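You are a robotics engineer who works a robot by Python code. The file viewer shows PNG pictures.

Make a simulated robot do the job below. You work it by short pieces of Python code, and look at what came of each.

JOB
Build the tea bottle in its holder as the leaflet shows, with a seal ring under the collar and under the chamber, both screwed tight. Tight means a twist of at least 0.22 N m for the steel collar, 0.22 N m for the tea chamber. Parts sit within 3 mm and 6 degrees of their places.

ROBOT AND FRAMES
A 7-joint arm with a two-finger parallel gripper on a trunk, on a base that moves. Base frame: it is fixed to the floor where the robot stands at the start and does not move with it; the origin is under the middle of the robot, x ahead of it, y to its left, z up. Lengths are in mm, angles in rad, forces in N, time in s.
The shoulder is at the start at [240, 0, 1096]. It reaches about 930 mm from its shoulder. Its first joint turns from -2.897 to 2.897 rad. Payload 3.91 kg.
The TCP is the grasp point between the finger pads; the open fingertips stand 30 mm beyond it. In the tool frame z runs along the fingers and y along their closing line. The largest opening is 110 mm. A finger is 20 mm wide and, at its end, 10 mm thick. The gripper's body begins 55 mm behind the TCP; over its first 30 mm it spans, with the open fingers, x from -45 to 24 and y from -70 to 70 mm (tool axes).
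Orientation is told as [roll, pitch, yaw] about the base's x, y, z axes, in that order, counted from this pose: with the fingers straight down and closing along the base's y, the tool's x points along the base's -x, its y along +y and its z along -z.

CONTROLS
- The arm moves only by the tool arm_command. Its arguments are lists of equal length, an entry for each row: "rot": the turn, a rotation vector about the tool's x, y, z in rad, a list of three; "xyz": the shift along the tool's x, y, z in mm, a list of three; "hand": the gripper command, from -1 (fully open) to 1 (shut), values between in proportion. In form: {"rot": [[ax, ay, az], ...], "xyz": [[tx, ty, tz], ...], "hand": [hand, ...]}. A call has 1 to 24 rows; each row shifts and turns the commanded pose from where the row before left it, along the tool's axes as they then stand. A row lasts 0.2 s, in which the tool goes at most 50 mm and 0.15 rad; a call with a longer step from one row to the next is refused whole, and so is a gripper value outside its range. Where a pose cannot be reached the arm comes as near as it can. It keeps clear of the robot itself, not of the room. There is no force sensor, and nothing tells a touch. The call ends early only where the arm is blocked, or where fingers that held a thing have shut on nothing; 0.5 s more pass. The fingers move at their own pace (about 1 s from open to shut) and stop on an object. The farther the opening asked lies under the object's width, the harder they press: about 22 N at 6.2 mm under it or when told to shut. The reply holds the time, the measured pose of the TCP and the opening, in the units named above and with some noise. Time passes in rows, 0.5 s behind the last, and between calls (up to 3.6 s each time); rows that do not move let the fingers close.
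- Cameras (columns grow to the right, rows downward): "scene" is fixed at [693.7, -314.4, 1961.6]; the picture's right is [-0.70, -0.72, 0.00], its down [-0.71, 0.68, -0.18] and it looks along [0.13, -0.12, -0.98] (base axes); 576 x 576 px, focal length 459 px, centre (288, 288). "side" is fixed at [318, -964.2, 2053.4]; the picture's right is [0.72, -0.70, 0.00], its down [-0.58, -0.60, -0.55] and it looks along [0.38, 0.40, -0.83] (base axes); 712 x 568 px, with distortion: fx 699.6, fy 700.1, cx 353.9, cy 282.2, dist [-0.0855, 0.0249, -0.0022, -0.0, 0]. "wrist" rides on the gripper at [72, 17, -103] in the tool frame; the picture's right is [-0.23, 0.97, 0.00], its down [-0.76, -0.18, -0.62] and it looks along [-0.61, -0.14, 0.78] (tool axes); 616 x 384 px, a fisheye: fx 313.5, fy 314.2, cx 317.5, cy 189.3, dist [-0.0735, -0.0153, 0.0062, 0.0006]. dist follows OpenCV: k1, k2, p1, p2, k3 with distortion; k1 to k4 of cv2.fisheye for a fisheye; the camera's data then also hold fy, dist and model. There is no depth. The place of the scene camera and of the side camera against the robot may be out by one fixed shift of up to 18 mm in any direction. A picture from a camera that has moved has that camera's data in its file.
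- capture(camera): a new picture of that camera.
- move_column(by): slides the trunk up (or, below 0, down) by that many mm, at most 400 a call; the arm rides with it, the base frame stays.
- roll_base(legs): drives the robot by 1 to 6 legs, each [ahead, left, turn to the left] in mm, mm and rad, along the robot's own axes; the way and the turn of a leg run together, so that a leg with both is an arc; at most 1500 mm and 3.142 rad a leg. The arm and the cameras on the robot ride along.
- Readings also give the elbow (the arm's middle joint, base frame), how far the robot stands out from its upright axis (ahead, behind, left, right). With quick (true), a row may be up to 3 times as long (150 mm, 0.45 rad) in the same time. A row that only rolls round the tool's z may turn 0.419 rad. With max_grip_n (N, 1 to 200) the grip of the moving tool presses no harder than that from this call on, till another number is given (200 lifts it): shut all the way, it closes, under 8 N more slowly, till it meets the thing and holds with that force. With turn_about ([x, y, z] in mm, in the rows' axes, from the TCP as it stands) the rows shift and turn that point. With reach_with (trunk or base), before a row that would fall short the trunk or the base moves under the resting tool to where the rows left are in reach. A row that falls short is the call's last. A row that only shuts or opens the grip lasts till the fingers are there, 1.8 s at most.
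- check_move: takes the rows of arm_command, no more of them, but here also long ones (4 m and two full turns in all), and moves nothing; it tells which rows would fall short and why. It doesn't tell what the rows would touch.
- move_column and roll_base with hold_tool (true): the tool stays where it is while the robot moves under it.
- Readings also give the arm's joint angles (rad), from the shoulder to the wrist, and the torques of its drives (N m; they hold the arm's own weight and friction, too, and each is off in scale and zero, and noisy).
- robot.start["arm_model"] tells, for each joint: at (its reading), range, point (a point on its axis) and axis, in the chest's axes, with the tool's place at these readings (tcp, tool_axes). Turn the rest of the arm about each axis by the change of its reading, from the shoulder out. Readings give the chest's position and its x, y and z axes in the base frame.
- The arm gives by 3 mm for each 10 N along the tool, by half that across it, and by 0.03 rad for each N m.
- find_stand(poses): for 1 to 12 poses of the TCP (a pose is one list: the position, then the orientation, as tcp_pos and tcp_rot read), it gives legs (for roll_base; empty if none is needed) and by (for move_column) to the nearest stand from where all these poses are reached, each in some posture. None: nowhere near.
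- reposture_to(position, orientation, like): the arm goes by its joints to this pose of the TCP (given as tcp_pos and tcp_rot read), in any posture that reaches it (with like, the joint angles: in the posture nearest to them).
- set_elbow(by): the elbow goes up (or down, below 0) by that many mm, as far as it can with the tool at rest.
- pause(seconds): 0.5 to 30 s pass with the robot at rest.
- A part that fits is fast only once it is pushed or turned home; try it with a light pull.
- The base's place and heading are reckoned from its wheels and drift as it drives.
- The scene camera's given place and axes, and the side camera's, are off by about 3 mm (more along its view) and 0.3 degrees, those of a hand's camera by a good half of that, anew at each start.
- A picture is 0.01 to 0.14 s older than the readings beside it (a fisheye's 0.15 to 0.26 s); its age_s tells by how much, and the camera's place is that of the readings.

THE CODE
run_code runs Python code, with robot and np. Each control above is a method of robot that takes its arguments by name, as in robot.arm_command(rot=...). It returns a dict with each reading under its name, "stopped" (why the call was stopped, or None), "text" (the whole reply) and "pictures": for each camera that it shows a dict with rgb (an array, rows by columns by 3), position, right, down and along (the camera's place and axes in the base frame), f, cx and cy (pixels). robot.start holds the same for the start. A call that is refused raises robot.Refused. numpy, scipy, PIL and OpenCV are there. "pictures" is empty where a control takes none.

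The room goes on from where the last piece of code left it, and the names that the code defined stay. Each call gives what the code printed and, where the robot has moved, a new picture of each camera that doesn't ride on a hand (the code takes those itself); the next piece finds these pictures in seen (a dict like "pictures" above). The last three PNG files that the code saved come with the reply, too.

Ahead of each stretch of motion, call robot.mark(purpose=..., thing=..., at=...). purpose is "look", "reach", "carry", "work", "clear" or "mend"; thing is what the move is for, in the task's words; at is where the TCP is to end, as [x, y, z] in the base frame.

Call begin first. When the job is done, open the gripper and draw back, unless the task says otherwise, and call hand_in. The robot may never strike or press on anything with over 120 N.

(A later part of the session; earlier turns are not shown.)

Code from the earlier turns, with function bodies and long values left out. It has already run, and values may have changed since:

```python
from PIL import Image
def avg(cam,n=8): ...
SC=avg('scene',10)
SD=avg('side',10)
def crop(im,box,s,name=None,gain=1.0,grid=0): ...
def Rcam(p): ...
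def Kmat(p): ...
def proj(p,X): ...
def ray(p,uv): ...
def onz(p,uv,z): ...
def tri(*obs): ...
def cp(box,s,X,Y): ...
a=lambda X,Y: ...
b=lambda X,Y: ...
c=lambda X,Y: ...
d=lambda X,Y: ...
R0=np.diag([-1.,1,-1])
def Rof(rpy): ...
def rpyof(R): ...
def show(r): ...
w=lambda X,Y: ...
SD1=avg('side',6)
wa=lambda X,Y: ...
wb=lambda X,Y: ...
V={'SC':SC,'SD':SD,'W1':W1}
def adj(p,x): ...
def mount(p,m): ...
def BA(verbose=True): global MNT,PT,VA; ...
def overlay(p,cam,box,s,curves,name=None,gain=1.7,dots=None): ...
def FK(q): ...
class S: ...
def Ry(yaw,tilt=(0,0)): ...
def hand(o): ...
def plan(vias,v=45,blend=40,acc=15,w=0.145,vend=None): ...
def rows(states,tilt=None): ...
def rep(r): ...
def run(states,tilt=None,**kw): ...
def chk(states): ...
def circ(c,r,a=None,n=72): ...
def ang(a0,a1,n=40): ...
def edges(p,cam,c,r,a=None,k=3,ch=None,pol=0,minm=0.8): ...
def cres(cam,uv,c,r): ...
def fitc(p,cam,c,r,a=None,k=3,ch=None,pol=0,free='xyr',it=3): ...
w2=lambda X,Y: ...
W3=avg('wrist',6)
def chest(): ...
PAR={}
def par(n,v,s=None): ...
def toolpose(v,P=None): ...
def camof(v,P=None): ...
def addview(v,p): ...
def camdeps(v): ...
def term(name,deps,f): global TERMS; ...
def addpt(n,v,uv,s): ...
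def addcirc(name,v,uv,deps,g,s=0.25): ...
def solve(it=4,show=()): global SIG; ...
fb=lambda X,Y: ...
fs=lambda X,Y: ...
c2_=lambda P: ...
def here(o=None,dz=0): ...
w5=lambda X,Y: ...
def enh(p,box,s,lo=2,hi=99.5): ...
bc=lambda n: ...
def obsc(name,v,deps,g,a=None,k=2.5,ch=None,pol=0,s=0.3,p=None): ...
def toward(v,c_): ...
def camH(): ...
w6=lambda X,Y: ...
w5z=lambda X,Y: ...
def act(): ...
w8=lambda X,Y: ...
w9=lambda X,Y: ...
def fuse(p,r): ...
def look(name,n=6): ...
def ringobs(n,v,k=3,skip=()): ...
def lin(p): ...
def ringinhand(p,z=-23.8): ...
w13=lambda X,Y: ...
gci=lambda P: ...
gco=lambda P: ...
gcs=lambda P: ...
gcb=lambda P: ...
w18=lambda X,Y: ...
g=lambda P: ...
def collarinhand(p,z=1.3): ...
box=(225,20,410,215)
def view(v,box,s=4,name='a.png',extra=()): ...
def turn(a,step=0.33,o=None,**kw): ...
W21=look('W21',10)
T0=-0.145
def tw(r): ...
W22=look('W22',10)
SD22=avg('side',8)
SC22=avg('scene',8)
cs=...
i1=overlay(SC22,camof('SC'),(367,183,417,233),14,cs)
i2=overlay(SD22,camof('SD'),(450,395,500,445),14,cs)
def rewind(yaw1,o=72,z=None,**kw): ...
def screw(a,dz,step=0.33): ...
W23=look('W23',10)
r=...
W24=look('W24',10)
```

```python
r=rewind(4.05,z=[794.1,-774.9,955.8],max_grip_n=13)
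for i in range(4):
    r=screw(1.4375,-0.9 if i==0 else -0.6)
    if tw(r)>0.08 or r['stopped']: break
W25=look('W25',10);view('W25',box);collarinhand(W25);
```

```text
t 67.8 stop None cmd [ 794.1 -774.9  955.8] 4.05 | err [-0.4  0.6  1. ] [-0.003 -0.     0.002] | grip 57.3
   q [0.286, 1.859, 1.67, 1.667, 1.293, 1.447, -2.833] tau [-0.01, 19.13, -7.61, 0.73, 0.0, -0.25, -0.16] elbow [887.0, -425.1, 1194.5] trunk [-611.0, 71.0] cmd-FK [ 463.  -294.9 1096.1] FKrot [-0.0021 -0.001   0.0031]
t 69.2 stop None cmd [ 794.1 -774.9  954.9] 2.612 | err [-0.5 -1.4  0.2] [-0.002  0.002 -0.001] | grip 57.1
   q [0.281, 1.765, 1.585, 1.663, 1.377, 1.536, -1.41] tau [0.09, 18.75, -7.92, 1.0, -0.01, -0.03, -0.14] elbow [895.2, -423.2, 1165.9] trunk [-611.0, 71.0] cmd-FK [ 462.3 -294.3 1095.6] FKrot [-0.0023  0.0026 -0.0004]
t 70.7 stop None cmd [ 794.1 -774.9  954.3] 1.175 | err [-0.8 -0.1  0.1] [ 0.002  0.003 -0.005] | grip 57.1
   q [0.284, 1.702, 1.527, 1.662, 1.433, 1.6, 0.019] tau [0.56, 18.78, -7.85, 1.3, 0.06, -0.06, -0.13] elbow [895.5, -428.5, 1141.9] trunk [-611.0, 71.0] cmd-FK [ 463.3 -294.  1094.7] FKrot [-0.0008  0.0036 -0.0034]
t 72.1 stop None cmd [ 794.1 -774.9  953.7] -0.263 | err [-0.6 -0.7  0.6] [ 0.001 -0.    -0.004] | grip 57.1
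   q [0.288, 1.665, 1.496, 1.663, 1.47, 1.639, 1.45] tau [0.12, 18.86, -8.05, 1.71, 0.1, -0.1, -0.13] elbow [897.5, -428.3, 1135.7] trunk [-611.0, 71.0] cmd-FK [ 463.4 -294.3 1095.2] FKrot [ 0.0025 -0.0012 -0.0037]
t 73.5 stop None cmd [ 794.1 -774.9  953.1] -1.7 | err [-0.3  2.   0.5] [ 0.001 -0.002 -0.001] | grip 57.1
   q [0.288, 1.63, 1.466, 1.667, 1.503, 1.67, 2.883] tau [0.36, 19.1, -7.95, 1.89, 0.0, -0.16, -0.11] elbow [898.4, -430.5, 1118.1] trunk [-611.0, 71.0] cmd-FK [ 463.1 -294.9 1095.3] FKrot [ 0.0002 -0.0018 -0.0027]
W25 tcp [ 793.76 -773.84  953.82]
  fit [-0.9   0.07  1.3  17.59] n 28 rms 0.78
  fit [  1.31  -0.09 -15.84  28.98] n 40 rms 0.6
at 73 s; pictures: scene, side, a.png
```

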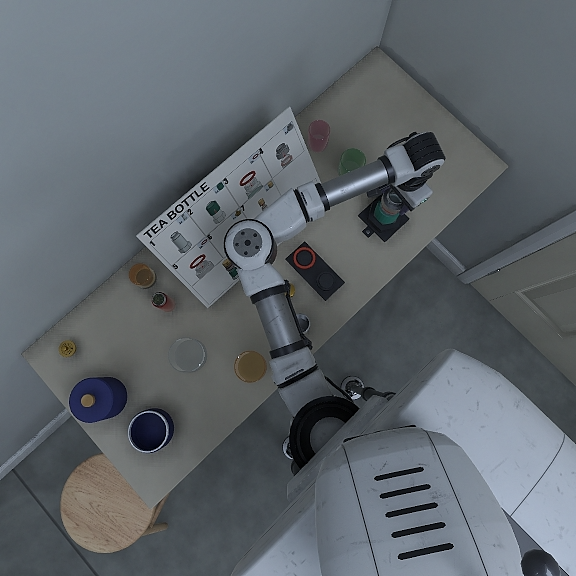

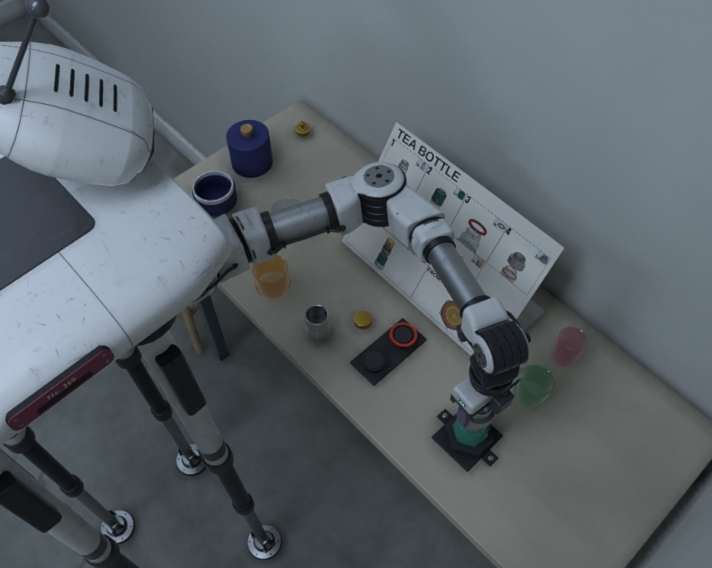

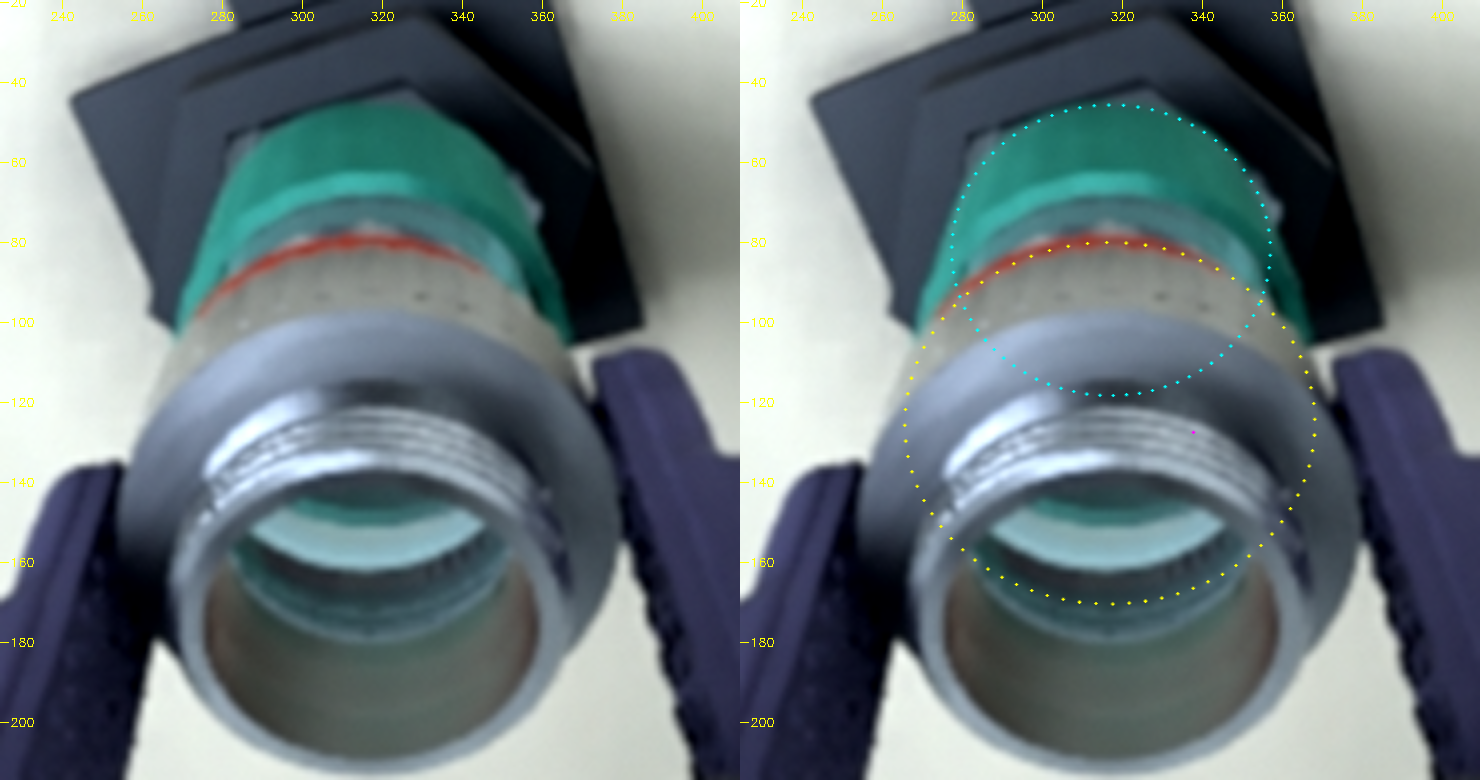

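```python
r=rewind(4.05,z=[794.0,-775.1,953.6])
for i in range(6):
    r=screw(0.95,-0.6 if i==0 else -0.35,0.28)
    if tw(r)>0.07 or r['stopped']: break
W26=look('W26',10);view('W26',box);collarinhand(W26);
```

```text
t 78.6 stop None cmd [ 794.  -775.1  953.6] 4.05 | err [-0.5  1.7  0.2] [-0.003 -0.001  0.002] | grip 57.8
   q [0.286, 1.84, 1.656, 1.667, 1.312, 1.463, -2.838] tau [0.59, 18.83, -7.56, 0.64, -0.07, -0.12, -0.13] elbow [889.0, -425.7, 1187.3] trunk [-611.0, 71.0] cmd-FK [ 463.  -294.8 1095.3] FKrot [-0.0012 -0.0023  0.0021]
t 79.8 stop None cmd [ 794.  -775.1  953. ] 3.1 | err [-0.5  1.7  0.3] [-0.002  0.001 -0.002] | grip 57.8
   q [0.283, 1.785, 1.607, 1.665, 1.361, 1.513, -1.895] tau [0.09, 18.88, -8.0, 0.81, 0.12, -0.21, -0.12] elbow [890.4, -426.5, 1170.2] trunk [-611.0, 71.0] cmd-FK [ 462.9 -294.3 1095.3] FKrot [-0.0025  0.0005 -0.0016]
t 81.4 stop None cmd [ 794.  -775.1  952.6] 2.15 | err [-0.4  1.7  0.6] [ 0.002  0.002 -0.001] | grip 56.8
   q [0.283, 1.742, 1.569, 1.663, 1.398, 1.557, -0.955] tau [0.4, 19.19, -7.68, 1.25, -0.06, -0.25, -0.12] elbow [890.9, -427.4, 1157.7] trunk [-611.0, 71.0] cmd-FK [ 462.8 -294.5 1095.3] FKrot [0.0009 0.0019 0.0017]
t 82.9 stop None cmd [ 794.  -775.1  952.3] 1.2 | err [-0.3  1.9  1. ] [0.002 0.    0.006] | grip 57.7
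   q [0.284, 1.696, 1.529, 1.665, 1.442, 1.6, -0.019] tau [1.32, 19.04, -7.92, 1.7, -0.06, -0.33, 0.11] elbow [894.4, -426.5, 1142.5] trunk [-611.0, 71.0] cmd-FK [ 463.1 -294.4 1095.8] FKrot [-0.0002  0.0002  0.0071]
W26 tcp [ 793.93 -774.97  953.53]
  fit [ 0.4  -0.15  1.3  17.59] n 47 rms 0.31
  fit [  0.14  -0.31 -15.84  28.98] n 40 rms 0.42
at 83 s; pictures: scene, side, a.png
```

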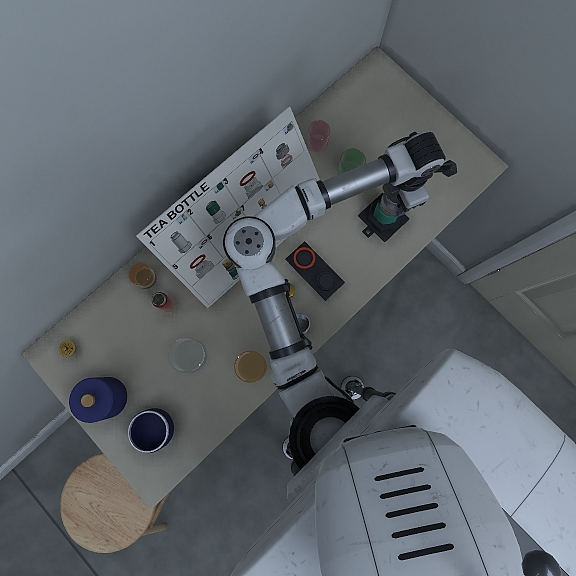

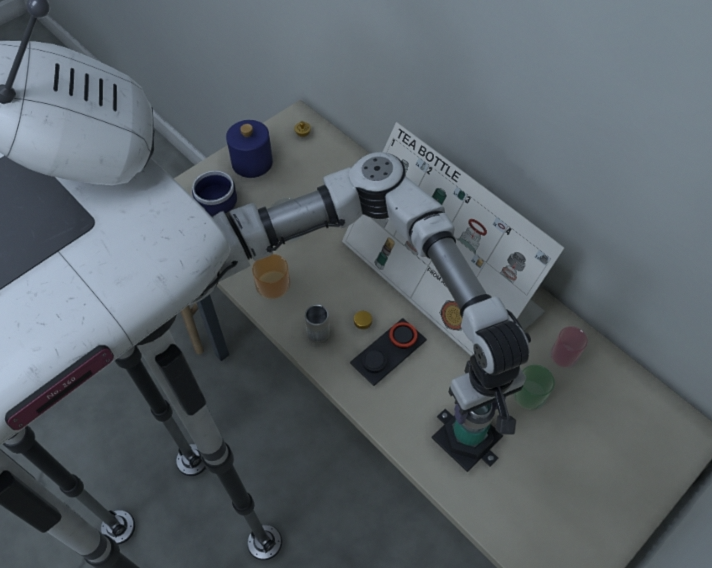

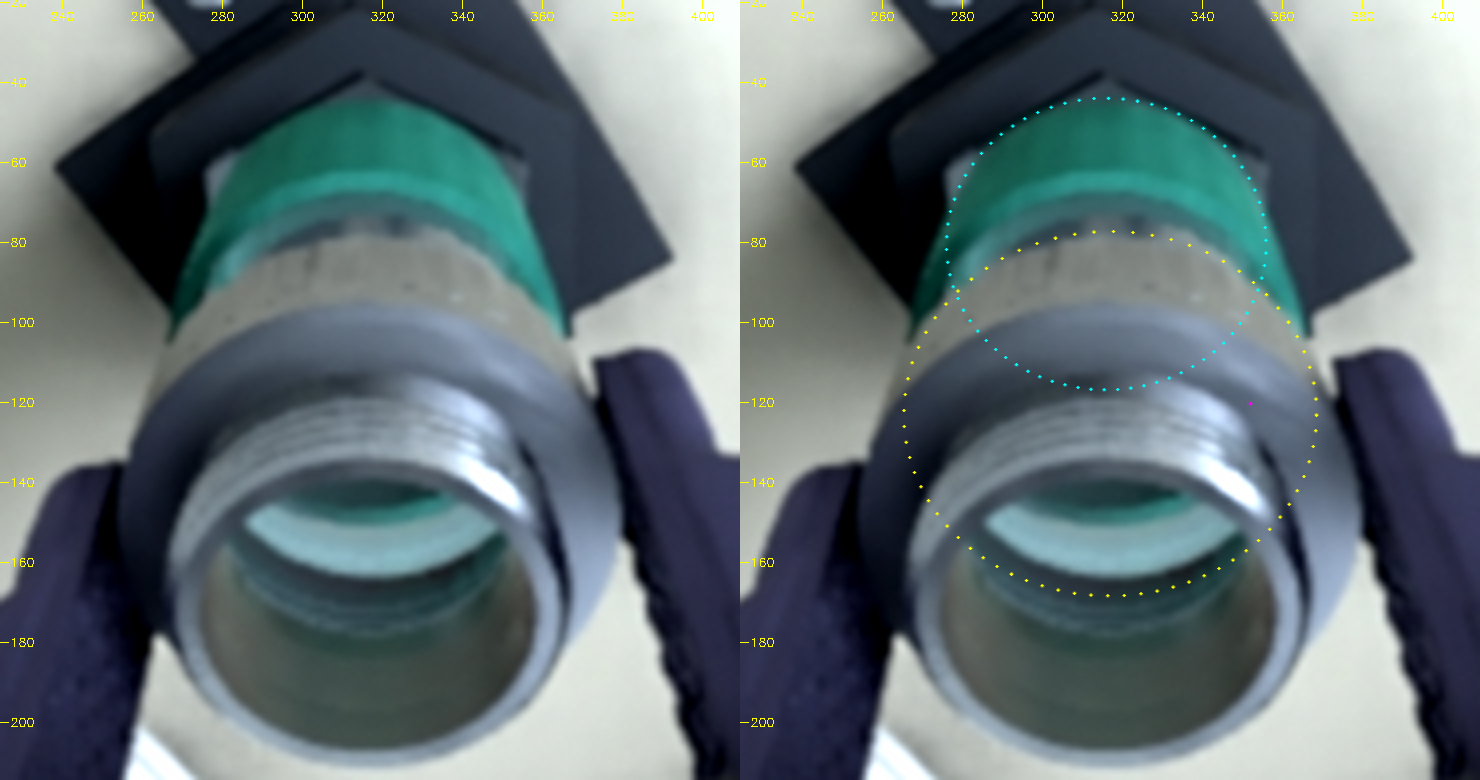

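```python
r=turn(0.16,0.08);print('twist',round(tw(r),2))
W27=look('W27',10)
box2=(250,30,390,130)
Image.fromarray(np.hstack([overlay(enh(V[v],box2,6),camof(v),box2,5.2,[],None,1) for v in('W26','W27')])).save('a.png')
```

```text
t 83.7 stop None cmd [ 794.  -775.1  952.3] 1.04 | err [-0.3  1.9  1.1] [-0.001  0.001  0.005] | grip 57.5
   q [0.284, 1.691, 1.525, 1.665, 1.445, 1.606, 0.143] tau [1.03, 18.61, -8.11, 1.78, 0.01, -0.27, 0.02] elbow [898.2, -431.1, 1141.1] trunk [-611.0, 71.0] cmd-FK [ 463.1 -294.9 1096. ] FKrot [0.0018 0.0011 0.0047]
twist 0.16
W27 tcp [ 793.46 -774.23  953.24]
at 84 s; pictures: scene, side, a.png
```

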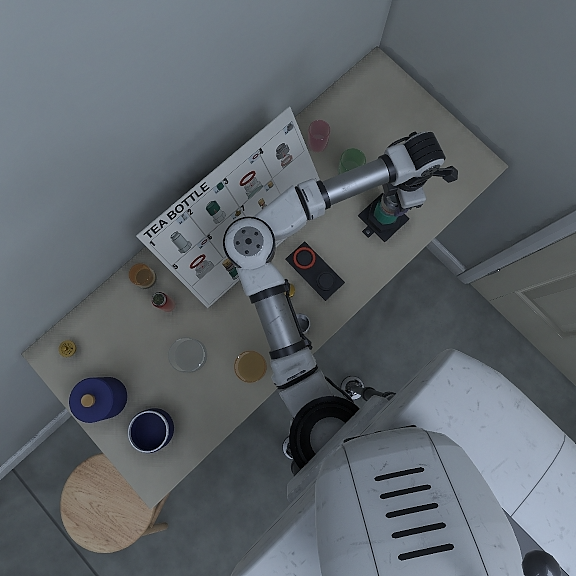

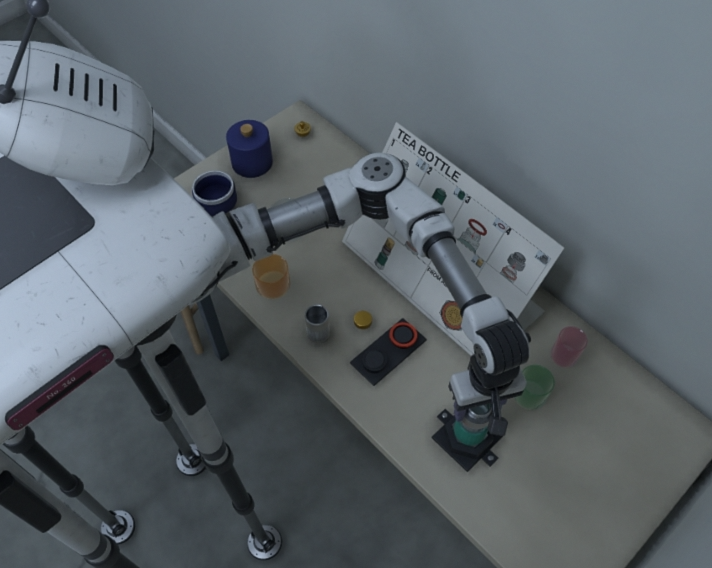

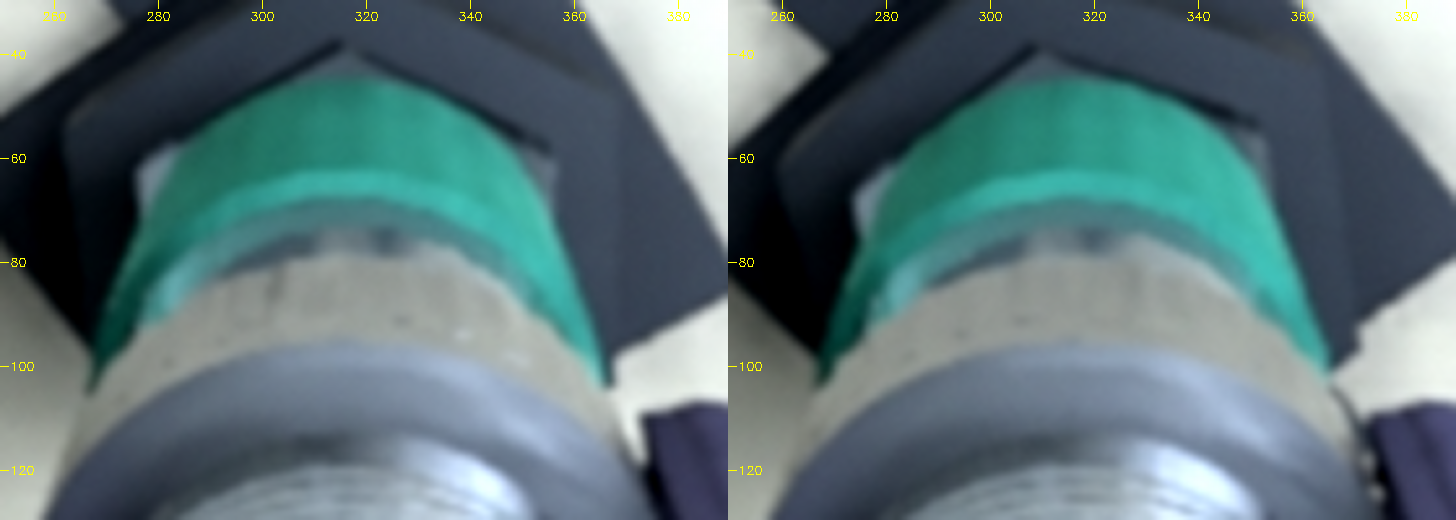

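```python
r=run([here(0)]+[np.r_[S.p,S.yaw-a_,0] for a_ in(0.08,0.16)],max_grip_n=200);print('twist',round(tw(r),2))
W28=look('W28',10)
box2=(250,30,390,215)
Image.fromarray(np.hstack([overlay(enh(V[v],box2,6),camof(v),box2,5.2,[],None,1) for v in('W27','W28')])).save('a.png')
```

```text
t 84.6 stop None cmd [ 794.  -775.1  952.3] 0.88 | err [-0.2  1.9  1.1] [0.001 0.    0.018] | grip 56.9
   q [0.284, 1.688, 1.522, 1.665, 1.449, 1.609, 0.29] tau [1.06, 18.65, -8.07, 1.83, -0.03, -0.24, 0.32] elbow [897.0, -428.9, 1139.7] trunk [-611.0, 71.0] cmd-FK [ 462.8 -294.8 1095.9] FKrot [ 0.0011 -0.      0.0175]
twist 0.46
W28 tcp [ 793.96 -774.85  953.42]
at 85 s; pictures: scene, side, a.png
```

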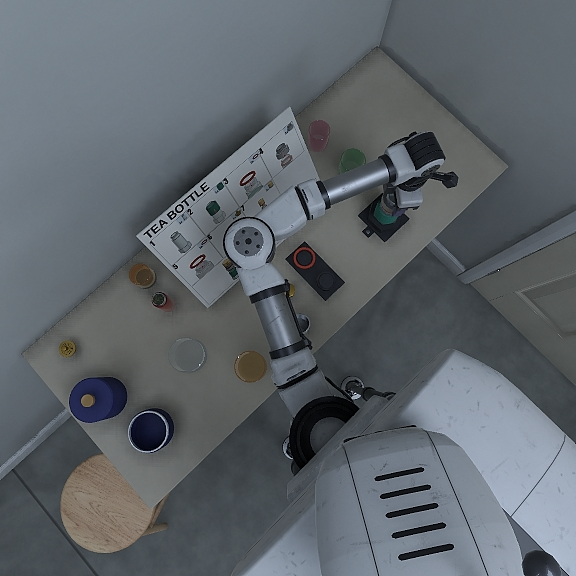

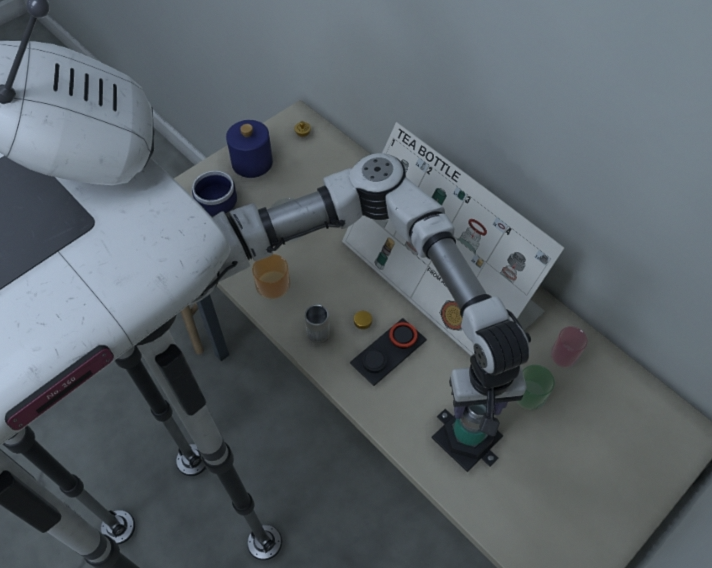

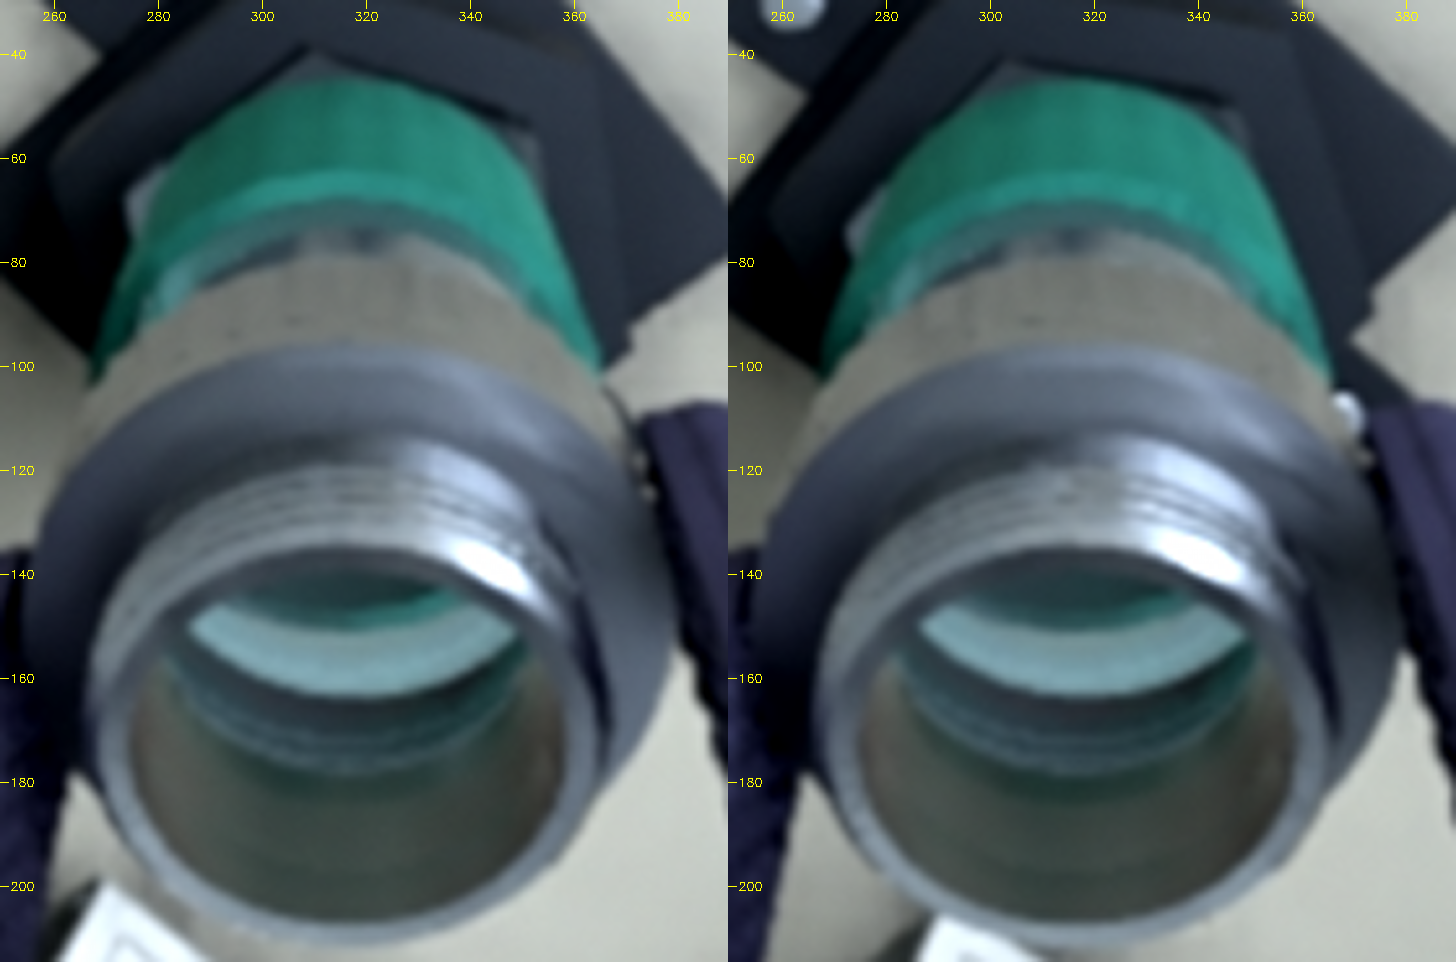

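```python
par('ctop',[793.8,-775,954.7])
gti=lambda P:(P['ctop'],P['co'][0]);gto=lambda P:(P['ctop'],P['co'][1]);gts=lambda P:(P['ctop']-[0,0,P['co'][3]],P['co'][2])
ra=PAR['ringA'];print(ra,PAR['rg'])
robot.mark(purpose='clear',thing='steel collar',at=[794,-775,1005])
r=run([here(76)])
robot.mark(purpose='reach',thing='second seal ring',at=[round(ra[0]),round(ra[1]),846])
r=run(plan([(794,-775.1,1012,0.88,76),(ra[0]-5,ra[1]-20,960,0.7,76),(ra[0],ra[1],885,0.7,76),(ra[0],ra[1],ra[2]+24.2,0.7,76)],blend=[24,70,15]))
W29=look('W29',10)
cam=camof('W29');rg=PAR['rg']
overlay(W29,cam,(200,70,440,230),5,[circ(PAR[n]-[0,0,dz],r_,n=48) for n in('ringA',) for dz,r_ in((0,rg[0]),(0,rg[1]),(rg[2],rg[1]))],'a.png',2.2);
crop(W29['fl'],(0,0,616,300),2.4,'c.png',1.9,50);
```

```text
[ 857.21067155 -546.46293393  821.14097665] [21.6874675  27.46660773  4.84468322]
t 85.5 stop None cmd [ 794.  -775.1  952.3] 0.88 | err [-0.3  1.8  0.8] [ 0.     0.    -0.001] | grip 75.8
   q [0.284, 1.688, 1.522, 1.665, 1.45, 1.609, 0.307] tau [0.6, 19.41, -8.01, 1.31, -0.18, -0.08, -0.1] elbow [897.7, -431.3, 1141.7] trunk [-611.0, 71.0] cmd-FK [ 462.6 -294.7 1095.9] FKrot [ 0.0007 -0.0009  0.0005]
t 88.2 stop None cmd [ 857.2 -546.5  845.3] 0.7 | err [-0.   0.2  2.1] [ 0.003 -0.     0.004] | grip 75.8
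   q [-0.394, 1.51, 1.67, 2.197, 1.679, 1.527, 0.63] tau [0.64, 15.12, -7.27, 2.89, -0.21, -0.15, -0.17] elbow [904.7, -188.8, 1074.4] trunk [-611.0, 71.0] cmd-FK [ 462.4 -294.4 1095.5] FKrot [ 0.0005 -0.0009  0.0032]
W29 tcp [ 857.03 -546.96  847.25]
at 88 s; pictures: scene, side, a.png, c.png
```

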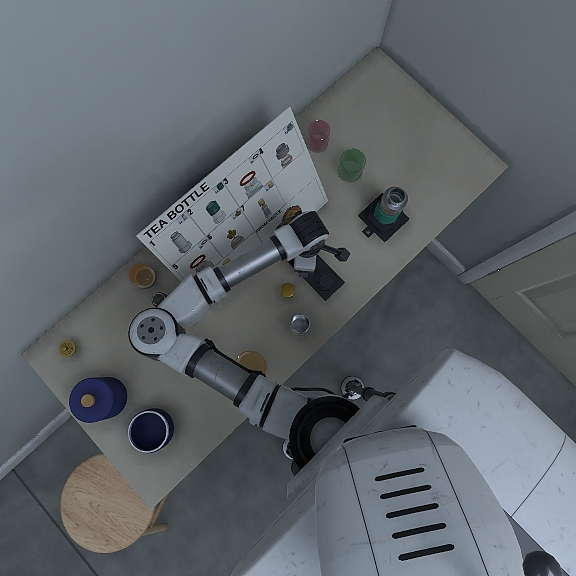

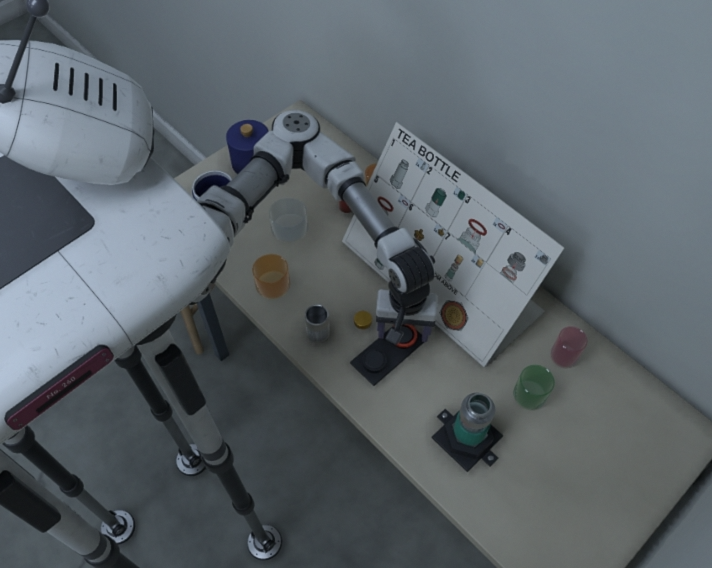

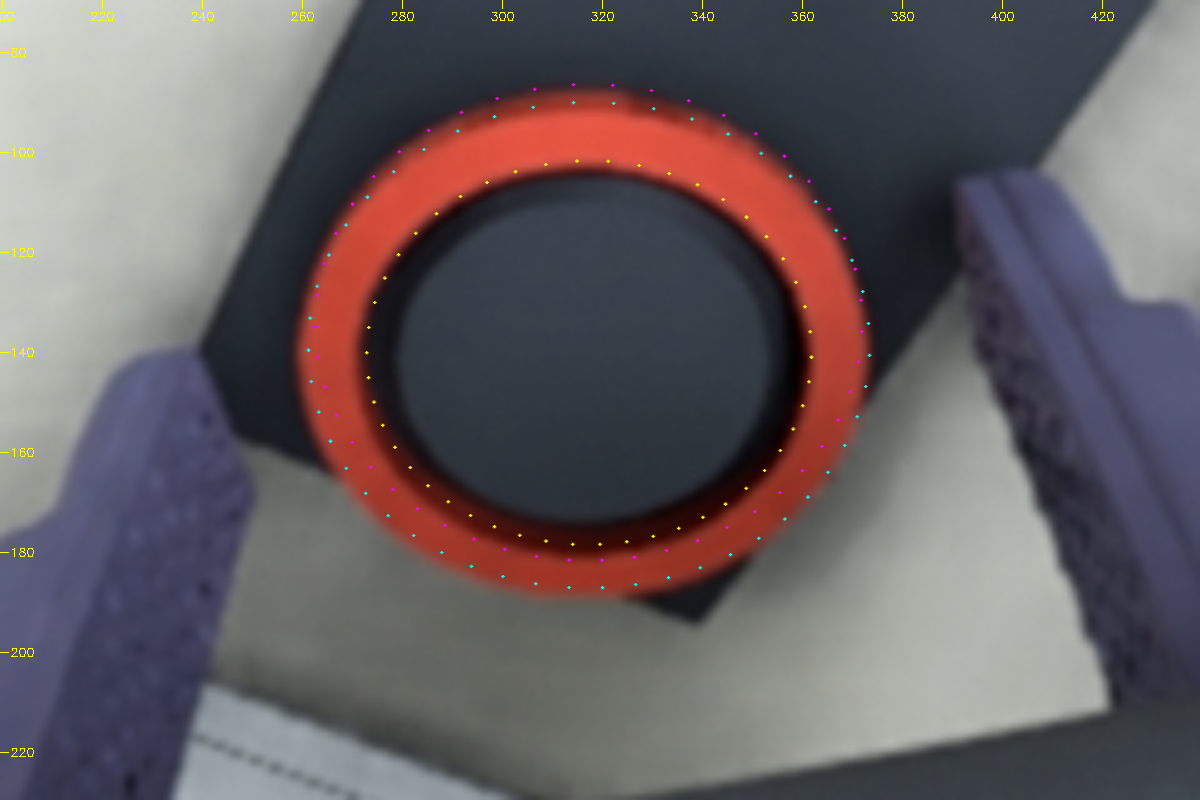

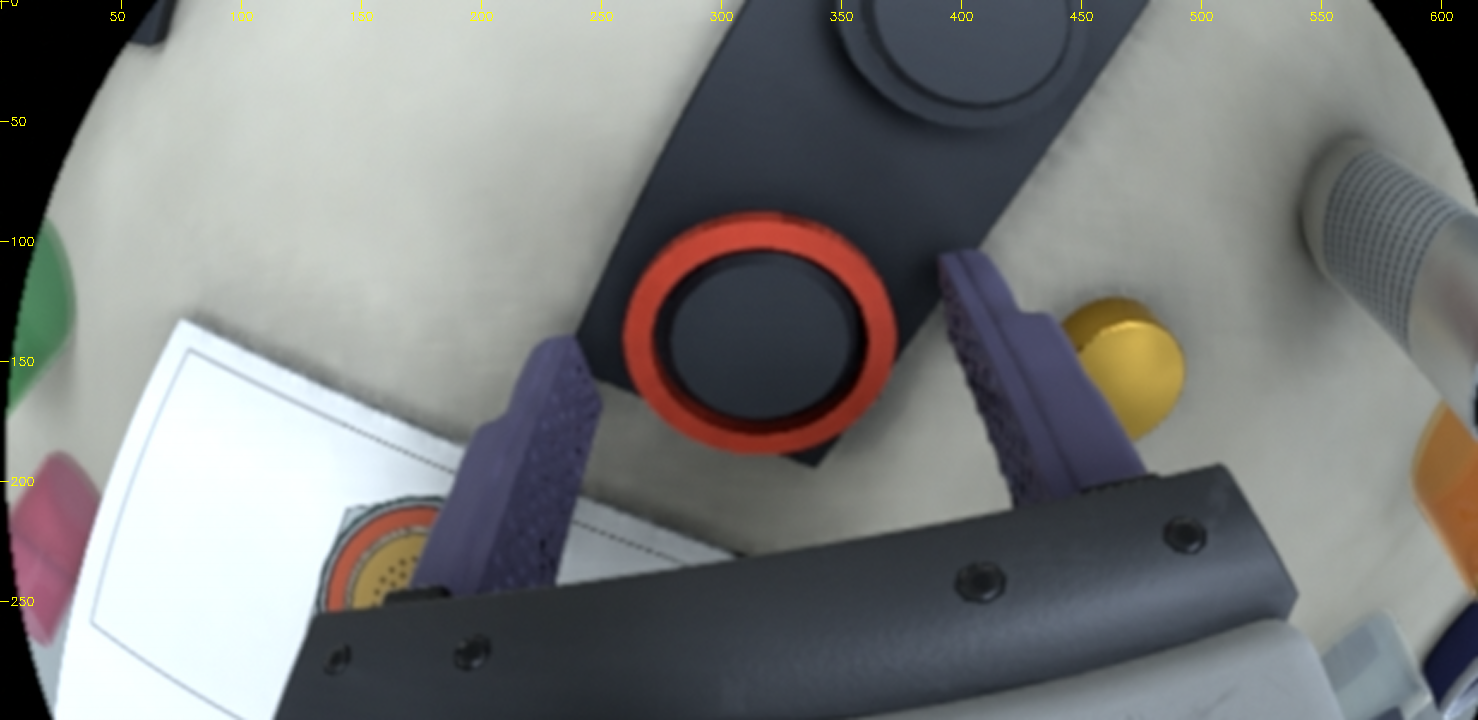

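```python
r=run([here(0)])
if 50<r['grip_width']<58:
    robot.mark(purpose='carry',thing='second seal ring',at=[794,-775,968])
    r=run(plan([(S.p[0],S.p[1],925,0.7,0),(812,-700,1022,0.7,0),(793.9,-775.0,1022,0.7,0),(793.9,-775.0,991,0.7,0)],blend=[45,60,22]))
    W30=look('W30',14);rh=ringinhand(W30,-24.2)
    box=(240,50,400,210)
    cs=[circ(*g(PAR)) for g in(gti,gto,gts)]
    i1=overlay(enh(W30,box,6),camof('W30'),box,4.6,[],None,1);i2=overlay(enh(W30,box,6),camof('W30'),box,4.6,cs,None,1)
    Image.fromarray(np.hstack([i1,i2])).save('a.png')
```

```text
t 89.5 stop None cmd [ 857.2 -546.5  845.3] 0.7 | err [0.1 0.2 2. ] [ 0.002 -0.001  0.004] | grip 53.7
   q [-0.394, 1.51, 1.67, 2.197, 1.679, 1.527, 0.63] tau [0.53, 15.03, -7.13, 2.78, -0.1, -0.17, -0.14] elbow [904.7, -188.8, 1074.4] trunk [-611.0, 71.0] cmd-FK [ 462.4 -294.4 1095.5] FKrot [ 0.0005 -0.0009  0.0032]
t 92.2 stop None cmd [ 793.9 -775.   991. ] 0.7 | err [-0.7  0.4  0.6] [ 0.002 -0.001  0.002] | grip 53.7
   q [0.288, 1.73, 1.47, 1.648, 1.405, 1.66, 0.487] tau [-0.1, 18.55, -7.98, 1.45, -0.13, -0.18, -0.14] elbow [894.2, -430.2, 1159.2] trunk [-611.0, 71.0] cmd-FK [ 463.9 -295.4 1098.4] FKrot [ 0.0016 -0.0021  0.0034]
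W30 tcp [ 792.5  -774.8   991.08]
ring in hand [ 0.96  0.07 21.42 27.35] rms 0.75
at 92 s; pictures: scene, side, a.png
```

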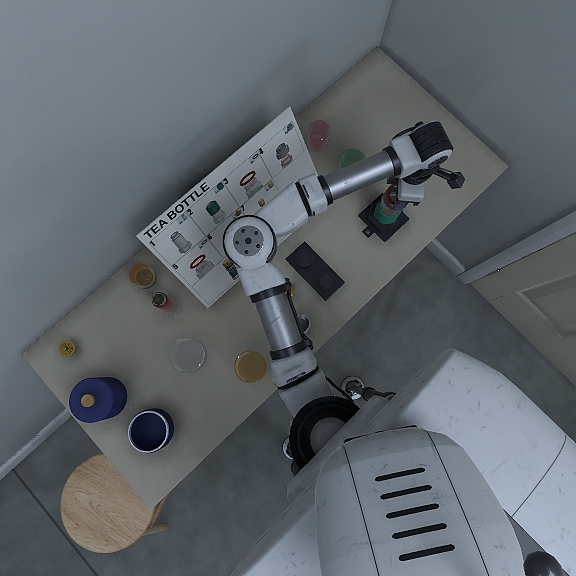

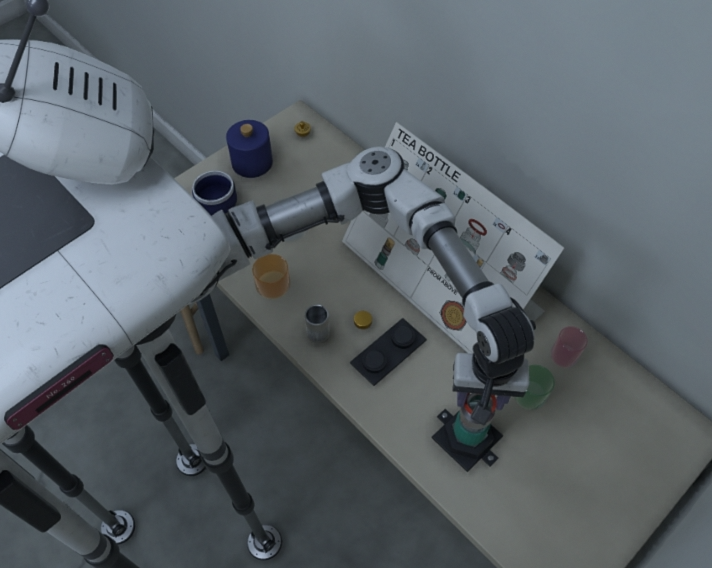

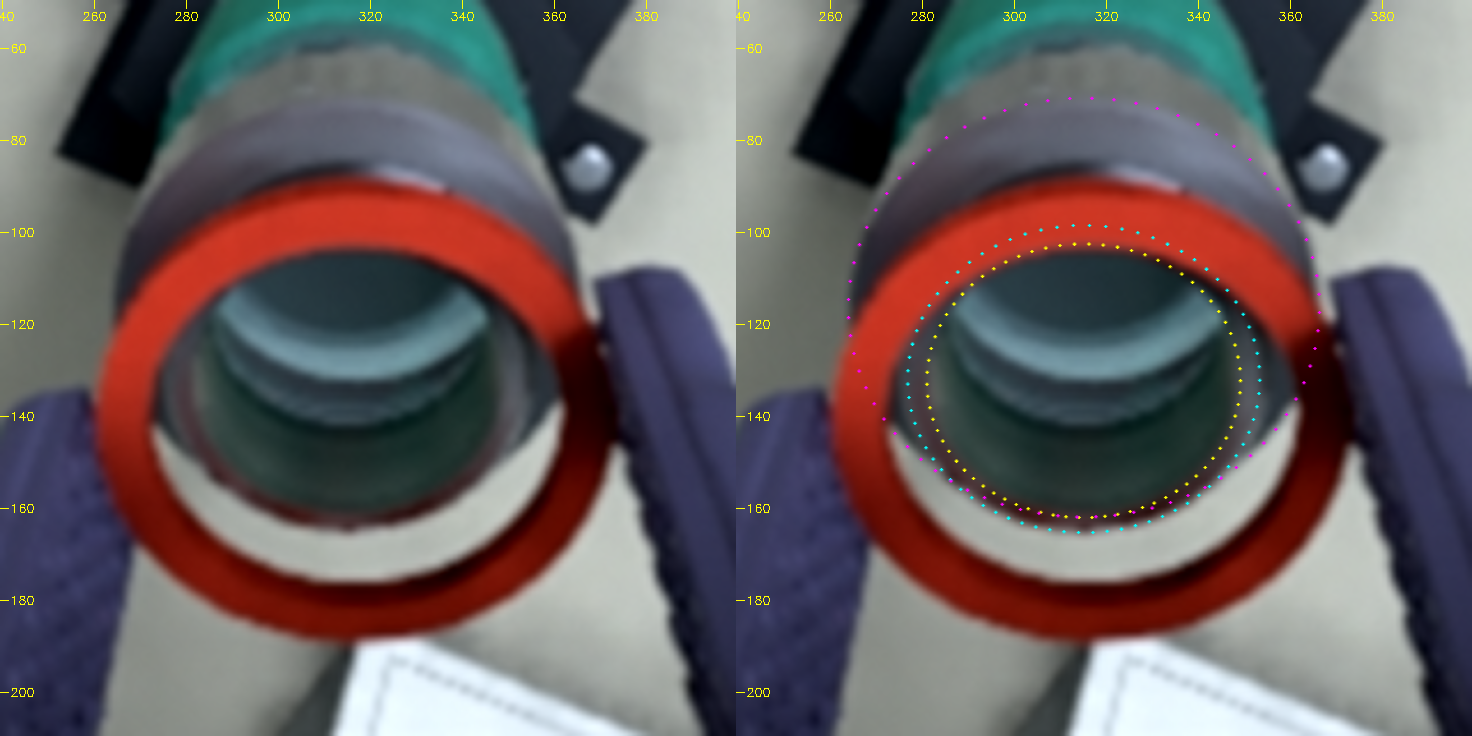

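```python
t,R=toolpose('W30');e=PAR['ctop'][:2]-(t+R@R0@rh)[:2];print(e)
tx,ty=S.p[:2]+e*0.85
r=run([(tx,ty,z,0.7,0) for z in(988,985,981,977,973,969.5,967.5)]+[(tx,ty,967.5,0.7,70)])
W31=look('W31',10)
box=(235,60,400,220)
cs=[circ(*g(PAR)) for g in(gti,gts)]+[circ(PAR['ctop']-[0,0,17.1-4.8],27.3)]
i1=overlay(enh(W31,box,6),camof('W31'),box,4.5,[],None,1);i2=overlay(enh(W31,box,6),camof('W31'),box,4.5,cs,None,1)
Image.fromarray(np.hstack([i1,i2])).save('a.png')
SD31=avg('side',8);SC31=avg('scene',8)
print(PAR['strainer'],PAR['knob'],PAR['blueknob'])
sx=(PAR['strainer']+PAR['knob'])/2
cs=[circ([sx[0],sx[1],813],21),circ([sx[0],sx[1],833],5,n=20),circ([sx[0],sx[1],798],16)]
i1=overlay(SC31,camof('SC'),(50,330,86,366),13,cs);i2=overlay(SD31,camof('SD'),(284,110,320,146),13,cs);i3=overlay(W3,camof('W3'),(498,167,576,245),6,cs)
Image.fromarray(np.hstack([i1,i2,i3])).save('b.png')
```

```text
[ 0.59467744 -0.90835001]
t 94.0 stop None cmd [ 794.4 -775.8  967.5] 0.7 | err [-0.3  0.1  0.9] [ 0.003 -0.     0.002] | grip 70.0
   q [0.288, 1.702, 1.501, 1.655, 1.435, 1.63, 0.487] tau [0.43, 18.71, -7.85, 1.63, -0.04, -0.23, -0.13] elbow [896.4, -431.4, 1149.4] trunk [-611.0, 71.0] cmd-FK [ 463.2 -294.5 1097.4] FKrot [ 0.0008 -0.0015  0.0032]
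W31 tcp [ 793.95 -776.24  967.71]
[1101.22655304   31.2348145   815.01443166] [1098.70007666   28.16527213  835.03053422] [947.4626463   42.01970835 911.55946962]
at 94 s; pictures: scene, side, a.png, b.png
```

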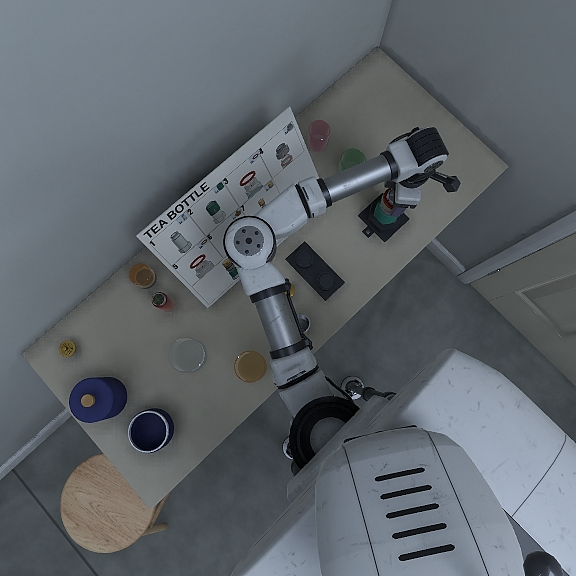

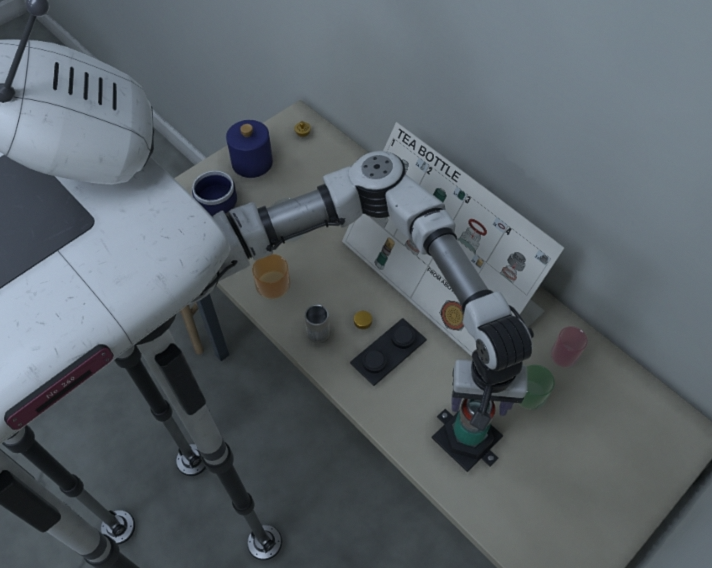

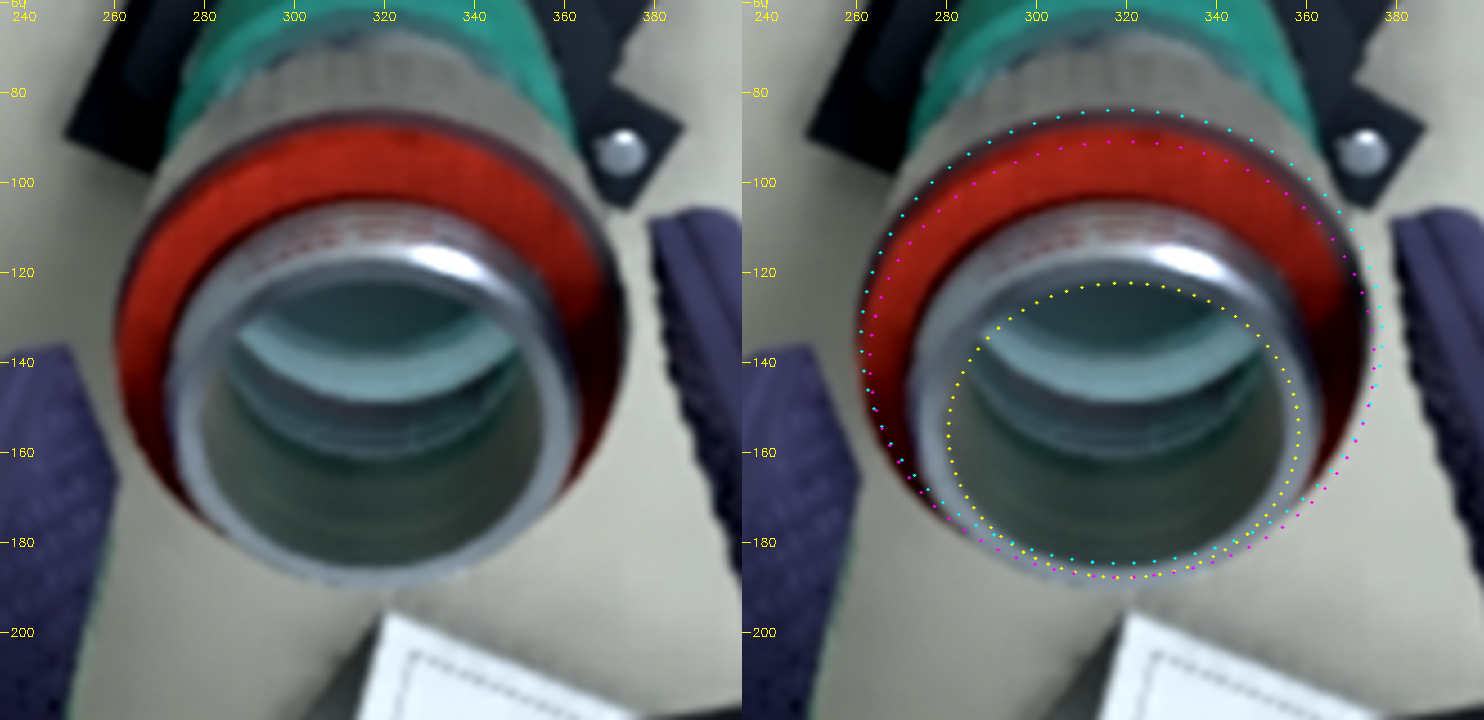

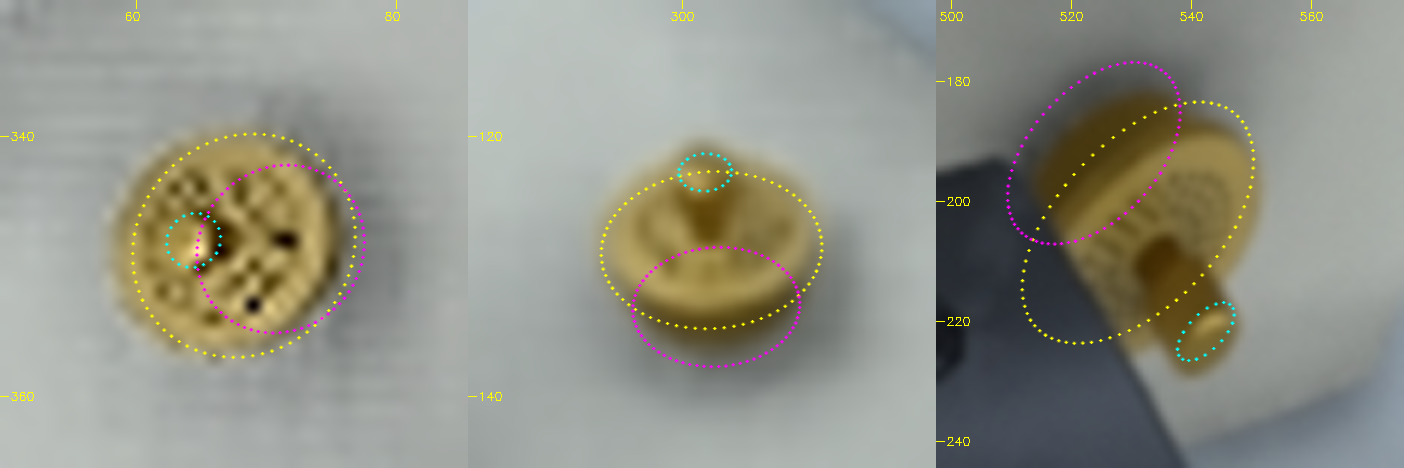

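```python
crop(SD['fl'],(0,0,330,200),4.4,'a.png',1.6,20)
crop(SC['fl'],(0,390,90,490),8,'b.png',1.6,10)
t,R=toolpose('W1')
def boxpts(x0,x1,y0,y1,z0,z1):
    o=[];n=np.linspace(0,1,14)
    for z in(z0,z1):
        for x in(x0,x1): o+=[(x,y0+(y1-y0)*s,z) for s in n]
        for y in(y0,y1): o+=[(x0+(x1-x0)*s,y,z) for s in n]
    return np.array(o)
HB=[boxpts(-20,20,-63,63,-55,-88),boxpts(-45,-20,-20,20,-60,-95),circ([0,0,-110],32),circ([0,0,-135],32),boxpts(60,85,5,30,-90,-115)]
i1=overlay(SD1,camof('SD'),(305,70,425,245),5,[t+h@R.T for h in HB],None,1.9)
t,R=toolpose('W22')
i2=overlay(SC22,camof('SC'),(350,120,460,235),7.6,[t+h@R.T for h in HB],None,1.9)
Image.fromarray(np.hstack([i1[:870],i2[:870]])).save('c.png')
```

```text
at 94 s; pictures: a.png, b.png, c.png
```

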